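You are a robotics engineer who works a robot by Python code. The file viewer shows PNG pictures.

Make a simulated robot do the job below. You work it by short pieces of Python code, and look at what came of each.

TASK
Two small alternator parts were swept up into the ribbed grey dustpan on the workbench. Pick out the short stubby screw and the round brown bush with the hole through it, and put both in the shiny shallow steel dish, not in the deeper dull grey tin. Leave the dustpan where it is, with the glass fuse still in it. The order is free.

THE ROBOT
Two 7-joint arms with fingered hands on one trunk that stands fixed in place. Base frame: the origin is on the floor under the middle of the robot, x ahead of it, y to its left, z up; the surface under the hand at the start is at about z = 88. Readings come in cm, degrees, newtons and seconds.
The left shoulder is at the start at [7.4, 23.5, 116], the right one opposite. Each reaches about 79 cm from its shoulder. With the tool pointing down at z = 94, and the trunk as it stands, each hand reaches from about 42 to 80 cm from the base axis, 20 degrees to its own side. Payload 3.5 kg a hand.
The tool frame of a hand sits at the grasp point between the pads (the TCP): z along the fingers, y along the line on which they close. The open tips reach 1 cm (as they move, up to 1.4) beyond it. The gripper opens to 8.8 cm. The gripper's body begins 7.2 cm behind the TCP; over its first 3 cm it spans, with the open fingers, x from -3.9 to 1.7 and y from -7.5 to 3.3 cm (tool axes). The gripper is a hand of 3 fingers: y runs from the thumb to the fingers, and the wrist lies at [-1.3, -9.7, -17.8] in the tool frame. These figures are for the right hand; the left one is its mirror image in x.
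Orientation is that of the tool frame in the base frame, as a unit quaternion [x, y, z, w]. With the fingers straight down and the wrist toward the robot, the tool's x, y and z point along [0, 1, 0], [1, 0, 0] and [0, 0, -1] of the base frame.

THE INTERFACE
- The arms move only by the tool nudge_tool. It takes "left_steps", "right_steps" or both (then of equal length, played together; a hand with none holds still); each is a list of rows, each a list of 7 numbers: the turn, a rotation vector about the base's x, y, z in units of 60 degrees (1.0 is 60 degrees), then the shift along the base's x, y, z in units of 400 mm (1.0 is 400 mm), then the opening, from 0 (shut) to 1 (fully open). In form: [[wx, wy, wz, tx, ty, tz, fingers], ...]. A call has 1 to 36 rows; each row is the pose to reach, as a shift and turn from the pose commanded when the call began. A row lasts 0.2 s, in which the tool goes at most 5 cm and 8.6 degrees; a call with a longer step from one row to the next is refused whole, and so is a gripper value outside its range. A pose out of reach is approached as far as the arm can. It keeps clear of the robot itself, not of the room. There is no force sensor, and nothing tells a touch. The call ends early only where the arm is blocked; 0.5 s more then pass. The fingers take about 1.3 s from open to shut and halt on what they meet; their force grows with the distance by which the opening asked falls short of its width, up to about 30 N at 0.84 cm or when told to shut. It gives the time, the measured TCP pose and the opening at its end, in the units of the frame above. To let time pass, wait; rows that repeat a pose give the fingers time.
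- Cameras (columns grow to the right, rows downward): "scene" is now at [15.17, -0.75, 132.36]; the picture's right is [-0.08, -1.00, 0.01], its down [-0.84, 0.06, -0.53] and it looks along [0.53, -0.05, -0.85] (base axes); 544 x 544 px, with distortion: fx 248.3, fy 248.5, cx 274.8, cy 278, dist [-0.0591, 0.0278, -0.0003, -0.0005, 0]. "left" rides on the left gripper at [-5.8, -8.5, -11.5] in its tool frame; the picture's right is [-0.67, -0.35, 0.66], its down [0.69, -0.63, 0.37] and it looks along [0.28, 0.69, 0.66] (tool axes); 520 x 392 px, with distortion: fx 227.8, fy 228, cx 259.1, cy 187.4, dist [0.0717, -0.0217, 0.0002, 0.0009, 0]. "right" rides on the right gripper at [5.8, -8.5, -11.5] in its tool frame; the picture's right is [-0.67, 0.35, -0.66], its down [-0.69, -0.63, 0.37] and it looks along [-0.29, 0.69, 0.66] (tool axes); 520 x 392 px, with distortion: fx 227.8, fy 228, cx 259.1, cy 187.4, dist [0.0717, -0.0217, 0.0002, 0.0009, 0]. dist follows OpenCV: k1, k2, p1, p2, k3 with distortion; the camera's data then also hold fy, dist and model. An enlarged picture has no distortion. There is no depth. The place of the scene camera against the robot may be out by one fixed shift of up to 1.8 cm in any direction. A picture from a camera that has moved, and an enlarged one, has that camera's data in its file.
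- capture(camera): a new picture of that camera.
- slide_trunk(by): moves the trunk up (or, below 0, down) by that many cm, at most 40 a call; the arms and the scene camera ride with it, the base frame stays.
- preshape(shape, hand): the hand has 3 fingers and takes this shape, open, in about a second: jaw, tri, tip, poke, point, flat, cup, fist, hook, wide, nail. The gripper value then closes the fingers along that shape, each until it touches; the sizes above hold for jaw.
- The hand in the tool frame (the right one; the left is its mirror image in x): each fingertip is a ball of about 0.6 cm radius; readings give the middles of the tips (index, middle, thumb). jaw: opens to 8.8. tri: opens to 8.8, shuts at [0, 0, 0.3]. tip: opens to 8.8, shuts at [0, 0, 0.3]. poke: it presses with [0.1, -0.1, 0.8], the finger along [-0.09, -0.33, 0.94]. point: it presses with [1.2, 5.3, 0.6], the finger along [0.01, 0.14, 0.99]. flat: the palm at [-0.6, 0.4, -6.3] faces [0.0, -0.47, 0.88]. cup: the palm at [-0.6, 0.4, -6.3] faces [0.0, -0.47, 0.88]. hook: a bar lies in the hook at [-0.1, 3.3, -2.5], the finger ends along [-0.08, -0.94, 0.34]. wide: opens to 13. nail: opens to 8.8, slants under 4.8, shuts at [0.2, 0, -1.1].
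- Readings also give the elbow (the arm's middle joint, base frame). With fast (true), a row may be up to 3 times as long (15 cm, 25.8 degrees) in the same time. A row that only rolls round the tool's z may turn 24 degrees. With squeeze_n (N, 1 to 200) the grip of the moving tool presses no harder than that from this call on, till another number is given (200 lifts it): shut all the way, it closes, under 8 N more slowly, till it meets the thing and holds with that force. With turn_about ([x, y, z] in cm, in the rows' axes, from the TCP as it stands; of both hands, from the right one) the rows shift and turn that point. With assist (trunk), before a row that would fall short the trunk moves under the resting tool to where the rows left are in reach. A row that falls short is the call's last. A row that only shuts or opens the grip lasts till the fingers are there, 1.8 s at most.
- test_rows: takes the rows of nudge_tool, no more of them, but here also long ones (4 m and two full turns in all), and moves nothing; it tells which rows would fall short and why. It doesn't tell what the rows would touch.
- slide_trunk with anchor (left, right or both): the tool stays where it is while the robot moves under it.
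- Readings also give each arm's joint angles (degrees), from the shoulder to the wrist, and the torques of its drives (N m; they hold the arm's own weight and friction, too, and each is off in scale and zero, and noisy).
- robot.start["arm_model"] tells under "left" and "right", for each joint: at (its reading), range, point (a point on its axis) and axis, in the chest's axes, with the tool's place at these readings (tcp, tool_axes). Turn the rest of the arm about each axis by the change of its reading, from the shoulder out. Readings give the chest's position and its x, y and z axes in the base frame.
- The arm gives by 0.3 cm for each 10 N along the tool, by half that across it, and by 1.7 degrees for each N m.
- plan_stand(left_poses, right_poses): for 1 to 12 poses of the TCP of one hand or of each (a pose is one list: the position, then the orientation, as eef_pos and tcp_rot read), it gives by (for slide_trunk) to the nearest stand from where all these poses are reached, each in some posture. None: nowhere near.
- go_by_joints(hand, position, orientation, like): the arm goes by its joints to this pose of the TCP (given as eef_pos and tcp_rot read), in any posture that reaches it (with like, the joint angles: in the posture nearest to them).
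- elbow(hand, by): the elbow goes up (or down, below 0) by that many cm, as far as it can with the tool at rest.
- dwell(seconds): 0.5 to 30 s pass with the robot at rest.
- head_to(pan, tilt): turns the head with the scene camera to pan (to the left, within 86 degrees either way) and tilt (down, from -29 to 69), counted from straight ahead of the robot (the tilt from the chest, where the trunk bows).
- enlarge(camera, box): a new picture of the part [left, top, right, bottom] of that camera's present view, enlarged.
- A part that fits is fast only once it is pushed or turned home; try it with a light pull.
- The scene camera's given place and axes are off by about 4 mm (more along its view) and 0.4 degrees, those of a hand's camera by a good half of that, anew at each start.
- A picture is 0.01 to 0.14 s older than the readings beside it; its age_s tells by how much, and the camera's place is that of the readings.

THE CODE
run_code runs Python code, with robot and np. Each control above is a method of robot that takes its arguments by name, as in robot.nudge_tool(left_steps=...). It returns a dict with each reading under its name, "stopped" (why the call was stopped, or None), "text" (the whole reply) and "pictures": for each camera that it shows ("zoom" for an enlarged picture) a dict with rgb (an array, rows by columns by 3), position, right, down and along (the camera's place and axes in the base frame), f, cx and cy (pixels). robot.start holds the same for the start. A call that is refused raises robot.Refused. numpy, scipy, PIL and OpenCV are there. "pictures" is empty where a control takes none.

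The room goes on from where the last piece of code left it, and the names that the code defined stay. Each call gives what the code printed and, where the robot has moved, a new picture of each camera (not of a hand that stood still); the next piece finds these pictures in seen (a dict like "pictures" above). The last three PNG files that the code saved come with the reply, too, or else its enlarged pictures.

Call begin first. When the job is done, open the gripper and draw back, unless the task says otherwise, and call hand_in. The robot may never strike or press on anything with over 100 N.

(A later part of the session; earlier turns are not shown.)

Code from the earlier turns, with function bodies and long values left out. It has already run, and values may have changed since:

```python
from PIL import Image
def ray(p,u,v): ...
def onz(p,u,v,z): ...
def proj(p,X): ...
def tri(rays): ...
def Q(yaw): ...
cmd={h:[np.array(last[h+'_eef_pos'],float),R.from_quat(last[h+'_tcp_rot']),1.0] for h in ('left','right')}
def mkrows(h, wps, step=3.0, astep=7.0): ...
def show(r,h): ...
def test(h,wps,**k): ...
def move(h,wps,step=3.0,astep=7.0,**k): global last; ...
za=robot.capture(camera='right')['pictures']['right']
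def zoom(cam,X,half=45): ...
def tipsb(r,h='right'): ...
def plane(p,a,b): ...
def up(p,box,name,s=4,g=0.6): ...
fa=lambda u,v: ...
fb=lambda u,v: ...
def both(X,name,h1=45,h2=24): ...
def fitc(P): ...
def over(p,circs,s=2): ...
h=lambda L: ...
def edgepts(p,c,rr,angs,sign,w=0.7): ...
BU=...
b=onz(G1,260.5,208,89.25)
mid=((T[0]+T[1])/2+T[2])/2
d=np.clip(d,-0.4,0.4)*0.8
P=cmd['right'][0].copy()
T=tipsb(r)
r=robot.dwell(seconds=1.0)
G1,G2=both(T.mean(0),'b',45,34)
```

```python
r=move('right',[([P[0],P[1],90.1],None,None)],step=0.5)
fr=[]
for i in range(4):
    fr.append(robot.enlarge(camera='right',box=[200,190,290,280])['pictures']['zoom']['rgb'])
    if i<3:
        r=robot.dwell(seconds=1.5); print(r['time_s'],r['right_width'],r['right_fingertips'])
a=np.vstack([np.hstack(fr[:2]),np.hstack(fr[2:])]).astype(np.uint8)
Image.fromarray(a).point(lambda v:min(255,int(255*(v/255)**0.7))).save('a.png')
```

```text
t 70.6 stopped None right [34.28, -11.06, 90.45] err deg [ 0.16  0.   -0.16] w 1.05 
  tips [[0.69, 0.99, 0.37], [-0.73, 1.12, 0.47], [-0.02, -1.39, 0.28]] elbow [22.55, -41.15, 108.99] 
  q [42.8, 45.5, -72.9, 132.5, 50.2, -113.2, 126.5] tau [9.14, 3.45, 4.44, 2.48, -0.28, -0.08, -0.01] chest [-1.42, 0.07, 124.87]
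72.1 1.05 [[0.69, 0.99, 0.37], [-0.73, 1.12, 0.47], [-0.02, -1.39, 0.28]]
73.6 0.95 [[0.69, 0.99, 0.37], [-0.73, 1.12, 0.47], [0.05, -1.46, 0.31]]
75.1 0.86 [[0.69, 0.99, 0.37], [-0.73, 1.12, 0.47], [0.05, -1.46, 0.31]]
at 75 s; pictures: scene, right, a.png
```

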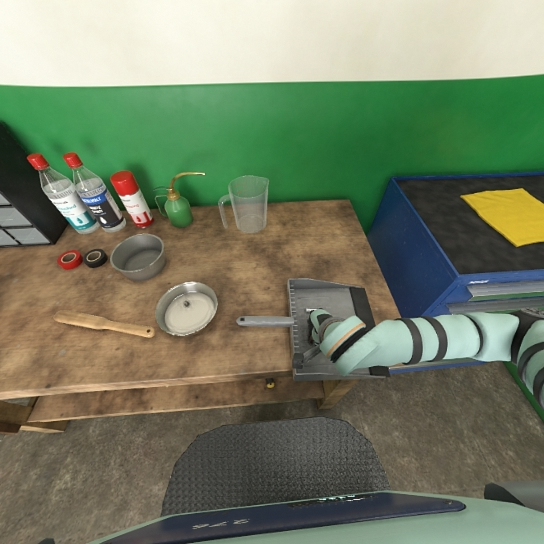

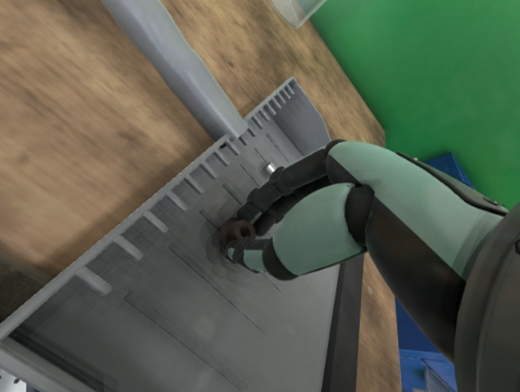

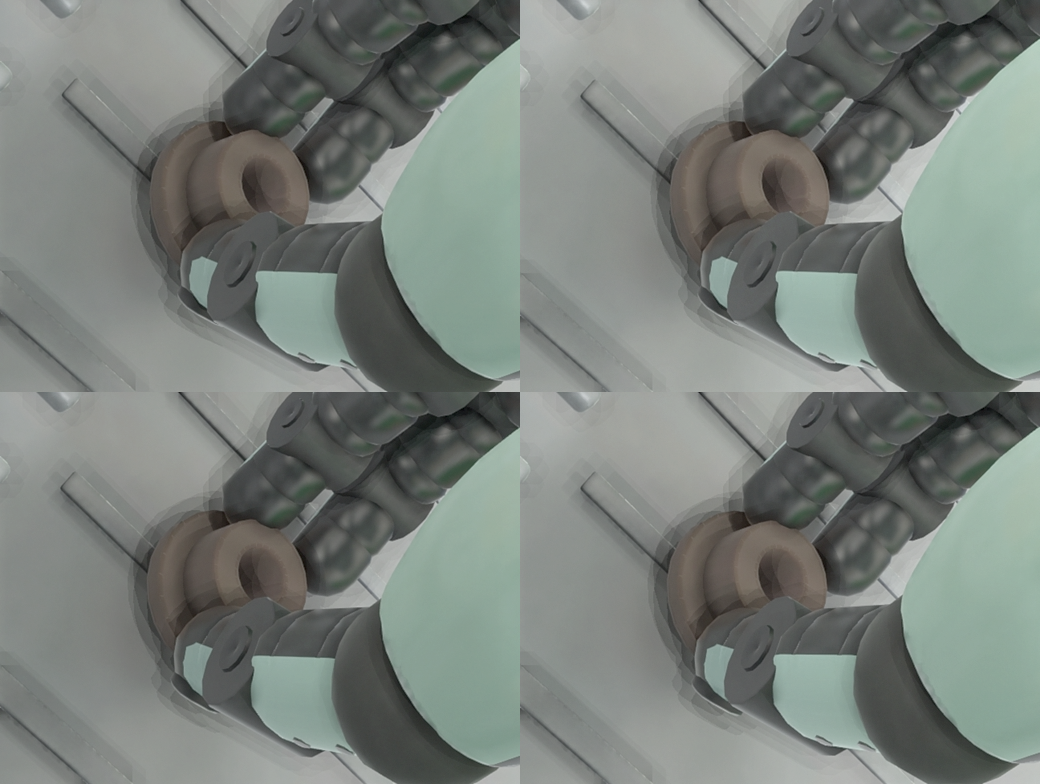

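```python
hd=tri([ray(za,54,14),ray(G0:=robot.start['pictures']['scene'],233,289)]);print('handle end',hd)
way=[([P[0],P[1],98.2],None,None),([42.5,-9,98.2],Q(25),None),([41.6,17.6,98.2],Q(60),None),([41.6,17.6,95.5],None,None)]
rows,_=mkrows('right',way+[([41.6,17.6,90],None,None)],step=1.8)
t=robot.test_rows(right_steps=rows)['text']; print(t)
if t.startswith('every'):
    r=move('right',way,step=1.8)
    T=tipsb(r);print(T)
    G1,G2=both(T.mean(0),'a',45,34)
```

```text
handle end (array([37.  ,  4.31, 95.28]), [0.27061985767699287, 0.270619857676988])
every row is in reach
right fingertips at the last pose, as now bent (base frame): [[41.3, 18.9, 89.9], [42.5, 18.2, 89.9], [40.6, 16.5, 90.0]]
t 81.0 stopped None right [41.42, 17.59, 95.68] err deg [ 0.11 -0.03 -0.13] w 0.85 
  tips [[0.73, 1.08, 0.39], [-0.69, 0.84, 0.18], [0.06, -1.35, 0.37]] elbow [31.18, -19.6, 112.86] 
  q [67.7, 8.1, -66.8, 83.4, 66.5, -71.2, 46.2] tau [13.26, 0.48, 5.6, 1.56, -0.03, 0.31, 0.0] chest [-1.29, 0.27, 124.87]
[[41.33 18.89 95.29]
 [42.44 17.97 95.5 ]
 [40.69 16.45 95.31]]
at 81 s; pictures: scene, right, a.png
```

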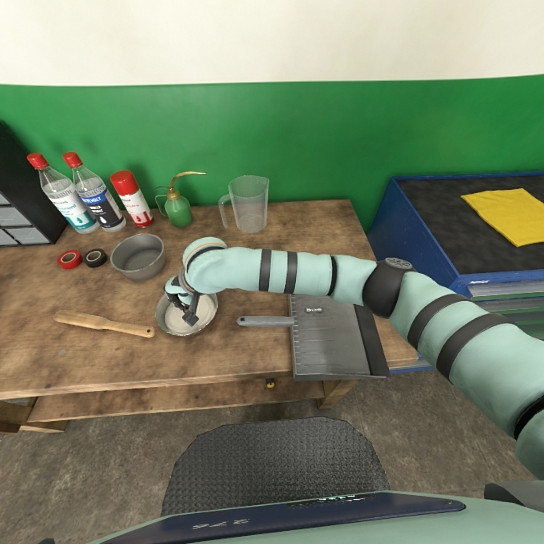

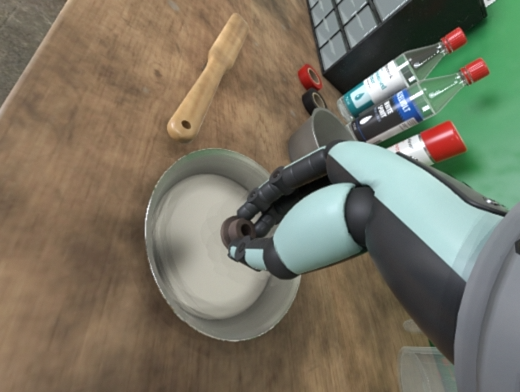

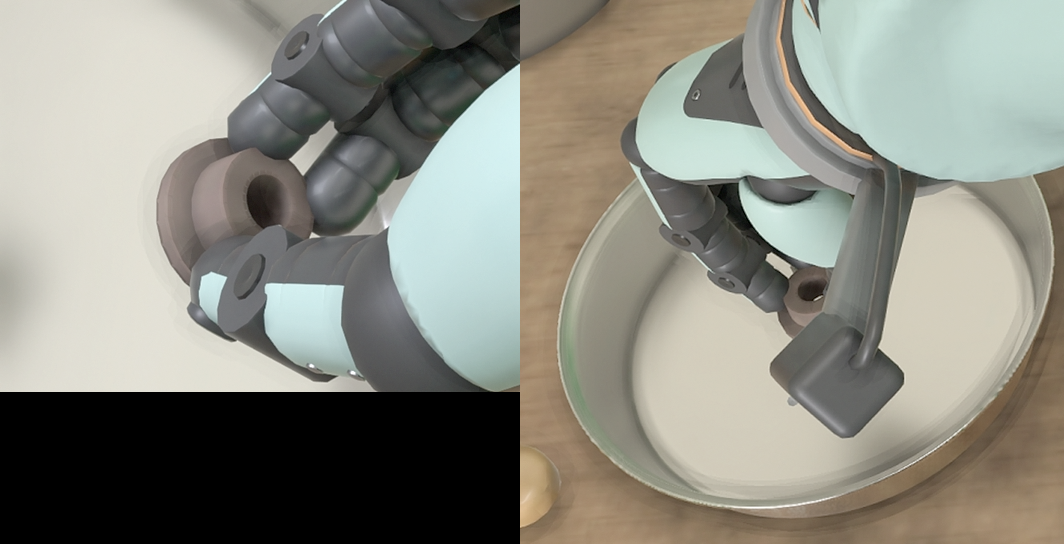

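```python
r=move('right',[([41.4,17.9,92],None,None)],step=1.0)
r=move('right',[([41.4,17.9,90.65],None,None)],step=0.35)
T=tipsb(r)
G1,G2=both(T.mean(0),'a',45,34)
r=move('right',[(None,None,0.18),(None,None,0.25),(None,None,0.32),(None,None,0.36)])
G1,G2=both(T.mean(0),'b',45,34)
r=move('right',[([41.4,17.9,99],None,None)],step=1.0)
G1,G2=both([43,18.8,90],'c',80,34)
```

```text
t 82.2 stopped None right [41.27, 17.76, 92.22] err deg [ 0.11 -0.03 -0.13] w 0.85 
  tips [[0.73, 1.08, 0.39], [-0.69, 0.84, 0.18], [0.06, -1.35, 0.37]] elbow [30.19, -19.24, 110.95] 
  q [64.6, 6.3, -68.8, 79.6, 62.4, -66.7, 43.7] tau [12.65, 0.81, 5.33, 2.27, -0.12, 0.28, 0.06] chest [-1.3, 0.28, 124.87]
t 83.2 stopped None right [41.25, 17.97, 90.98] err deg [ 0.03  0.11 -0.13] w 0.85 
  tips [[0.73, 1.08, 0.39], [-0.69, 0.84, 0.18], [0.06, -1.35, 0.37]] elbow [30.17, -18.97, 110.52] 
  q [63.5, 5.7, -69.5, 78.0, 60.9, -64.9, 42.6] tau [12.63, -0.11, 5.41, 2.22, -0.09, 0.35, 0.01] chest [-1.3, 0.28, 124.87]
t 86.0 stopped None right [41.23, 17.98, 91.01] err deg [ 0.11 -0.03 -0.13] w 2.85 
  tips [[0.67, 2.22, 0.35], [-0.62, 2.21, 0.36], [0.06, -2.2, 0.3]] elbow [30.17, -18.97, 110.52] 
  q [63.5, 5.7, -69.5, 78.0, 60.9, -64.9, 42.6] tau [13.13, 0.12, 5.31, 1.97, -0.06, 0.29, 0.01] chest [-1.3, 0.28, 124.87]
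t 88.2 stopped None right [41.23, 18.03, 99.28] err deg [ 0.11 -0.03 -0.13] w 2.85 
  tips [[0.67, 2.22, 0.35], [-0.62, 2.21, 0.36], [0.06, -2.2, 0.3]] elbow [31.89, -19.44, 114.41] 
  q [70.8, 8.6, -64.5, 85.9, 70.3, -75.9, 49.2] tau [13.69, 0.8, 5.97, 1.29, -0.01, 0.31, -0.05] chest [-1.3, 0.28, 124.87]
at 88 s; pictures: scene, right, a.png, b.png, c.png
```

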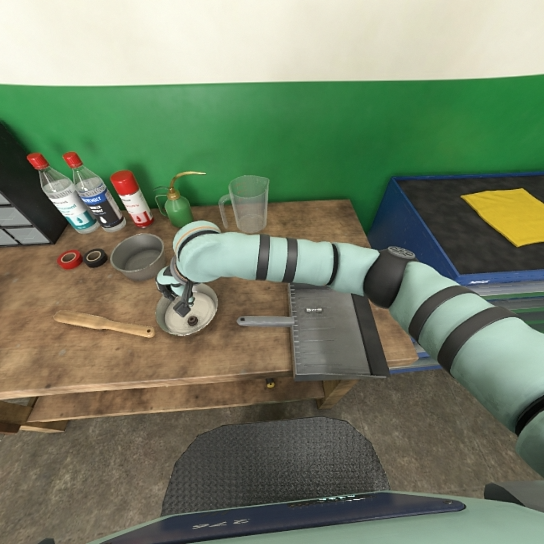

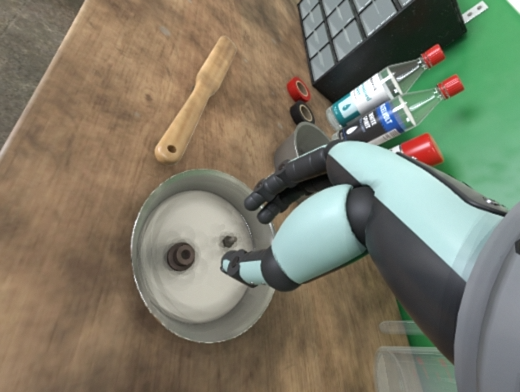

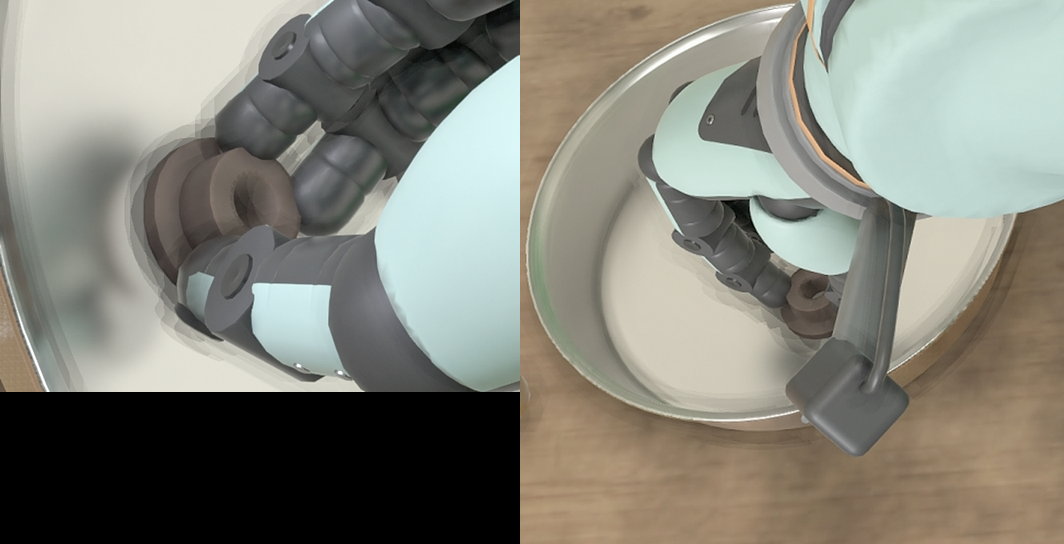

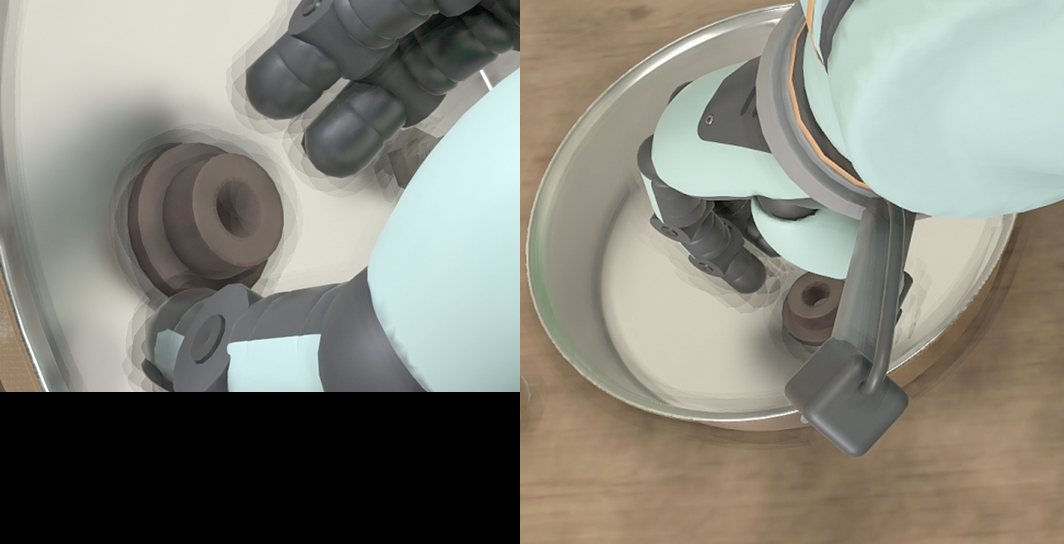

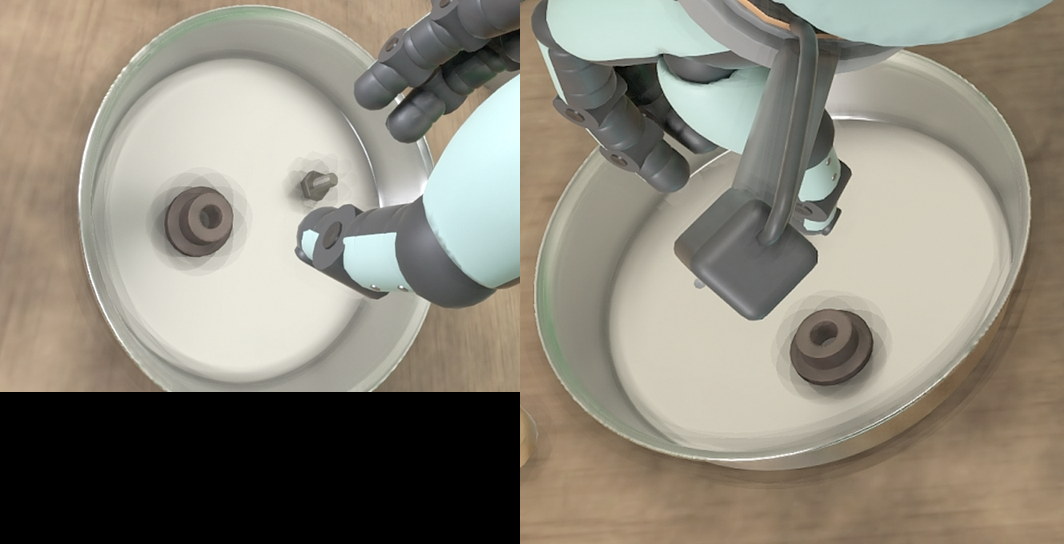

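```python
way=[([42,16,110],None,1.0),([46,-27,122],Q(15),None)]
rows,_=mkrows('right',way)
t=robot.test_rows(right_steps=rows)['text']; print(t)
if t.startswith('every'):
    r=move('right',way,squeeze_n=200)
robot.dwell(seconds=2)
e1_=robot.enlarge(camera='scene',box=[100,225,230,355])['pictures']['zoom']
e2_=robot.enlarge(camera='scene',box=[230,245,400,415])['pictures']['zoom']
```

```text
every row is in reach
right fingertips at the last pose, as now bent (base frame): [[47.7, -25.7, 121.9], [48.1, -27.1, 121.9], [43.7, -27.5, 122.0]]
t 93.0 stopped None right [45.94, -26.95, 122.4] err deg [ 0.07  0.09 -0.05] w 8.6 
  tips [[0.69, 4.85, 0.18], [-0.75, 5.07, 0.32], [0.02, -5.14, 0.12]] elbow [17.85, -50.35, 131.06] 
  q [70.1, 84.6, -39.4, 115.7, 113.3, -92.0, 63.3] tau [10.09, 5.11, 5.73, -1.7, -0.17, 0.26, 0.04] chest [-1.33, -0.05, 124.85]
at 95 s; pictures: scene, right, 259_zoom.png, 260_zoom.png
```

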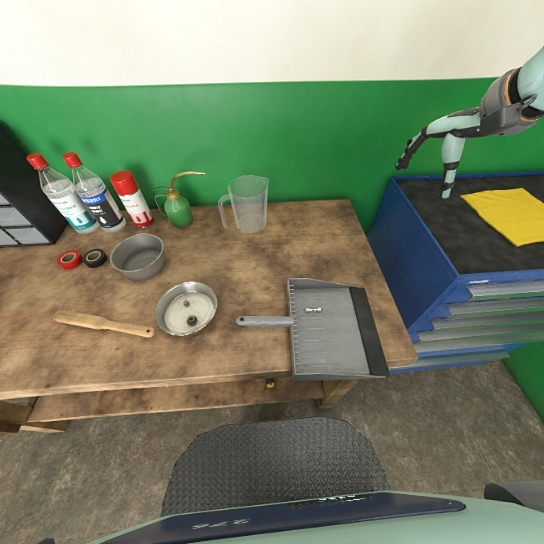

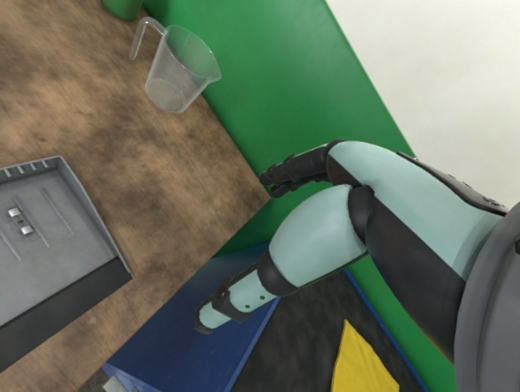

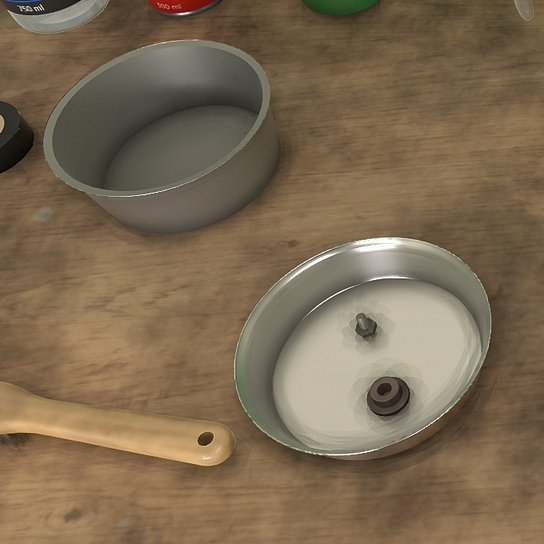

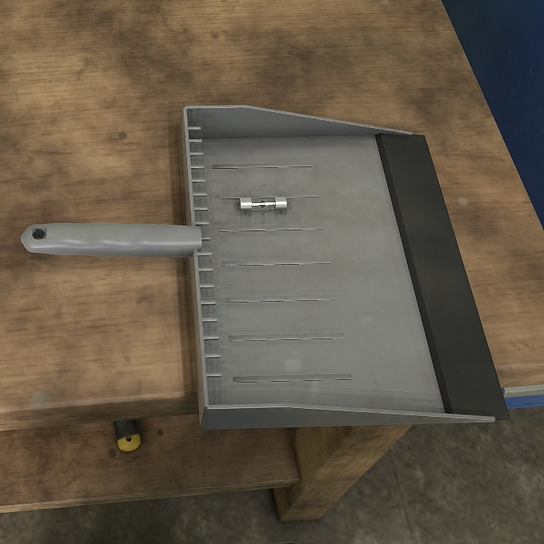

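Request:
hand_in()

```text
Handed in.
```

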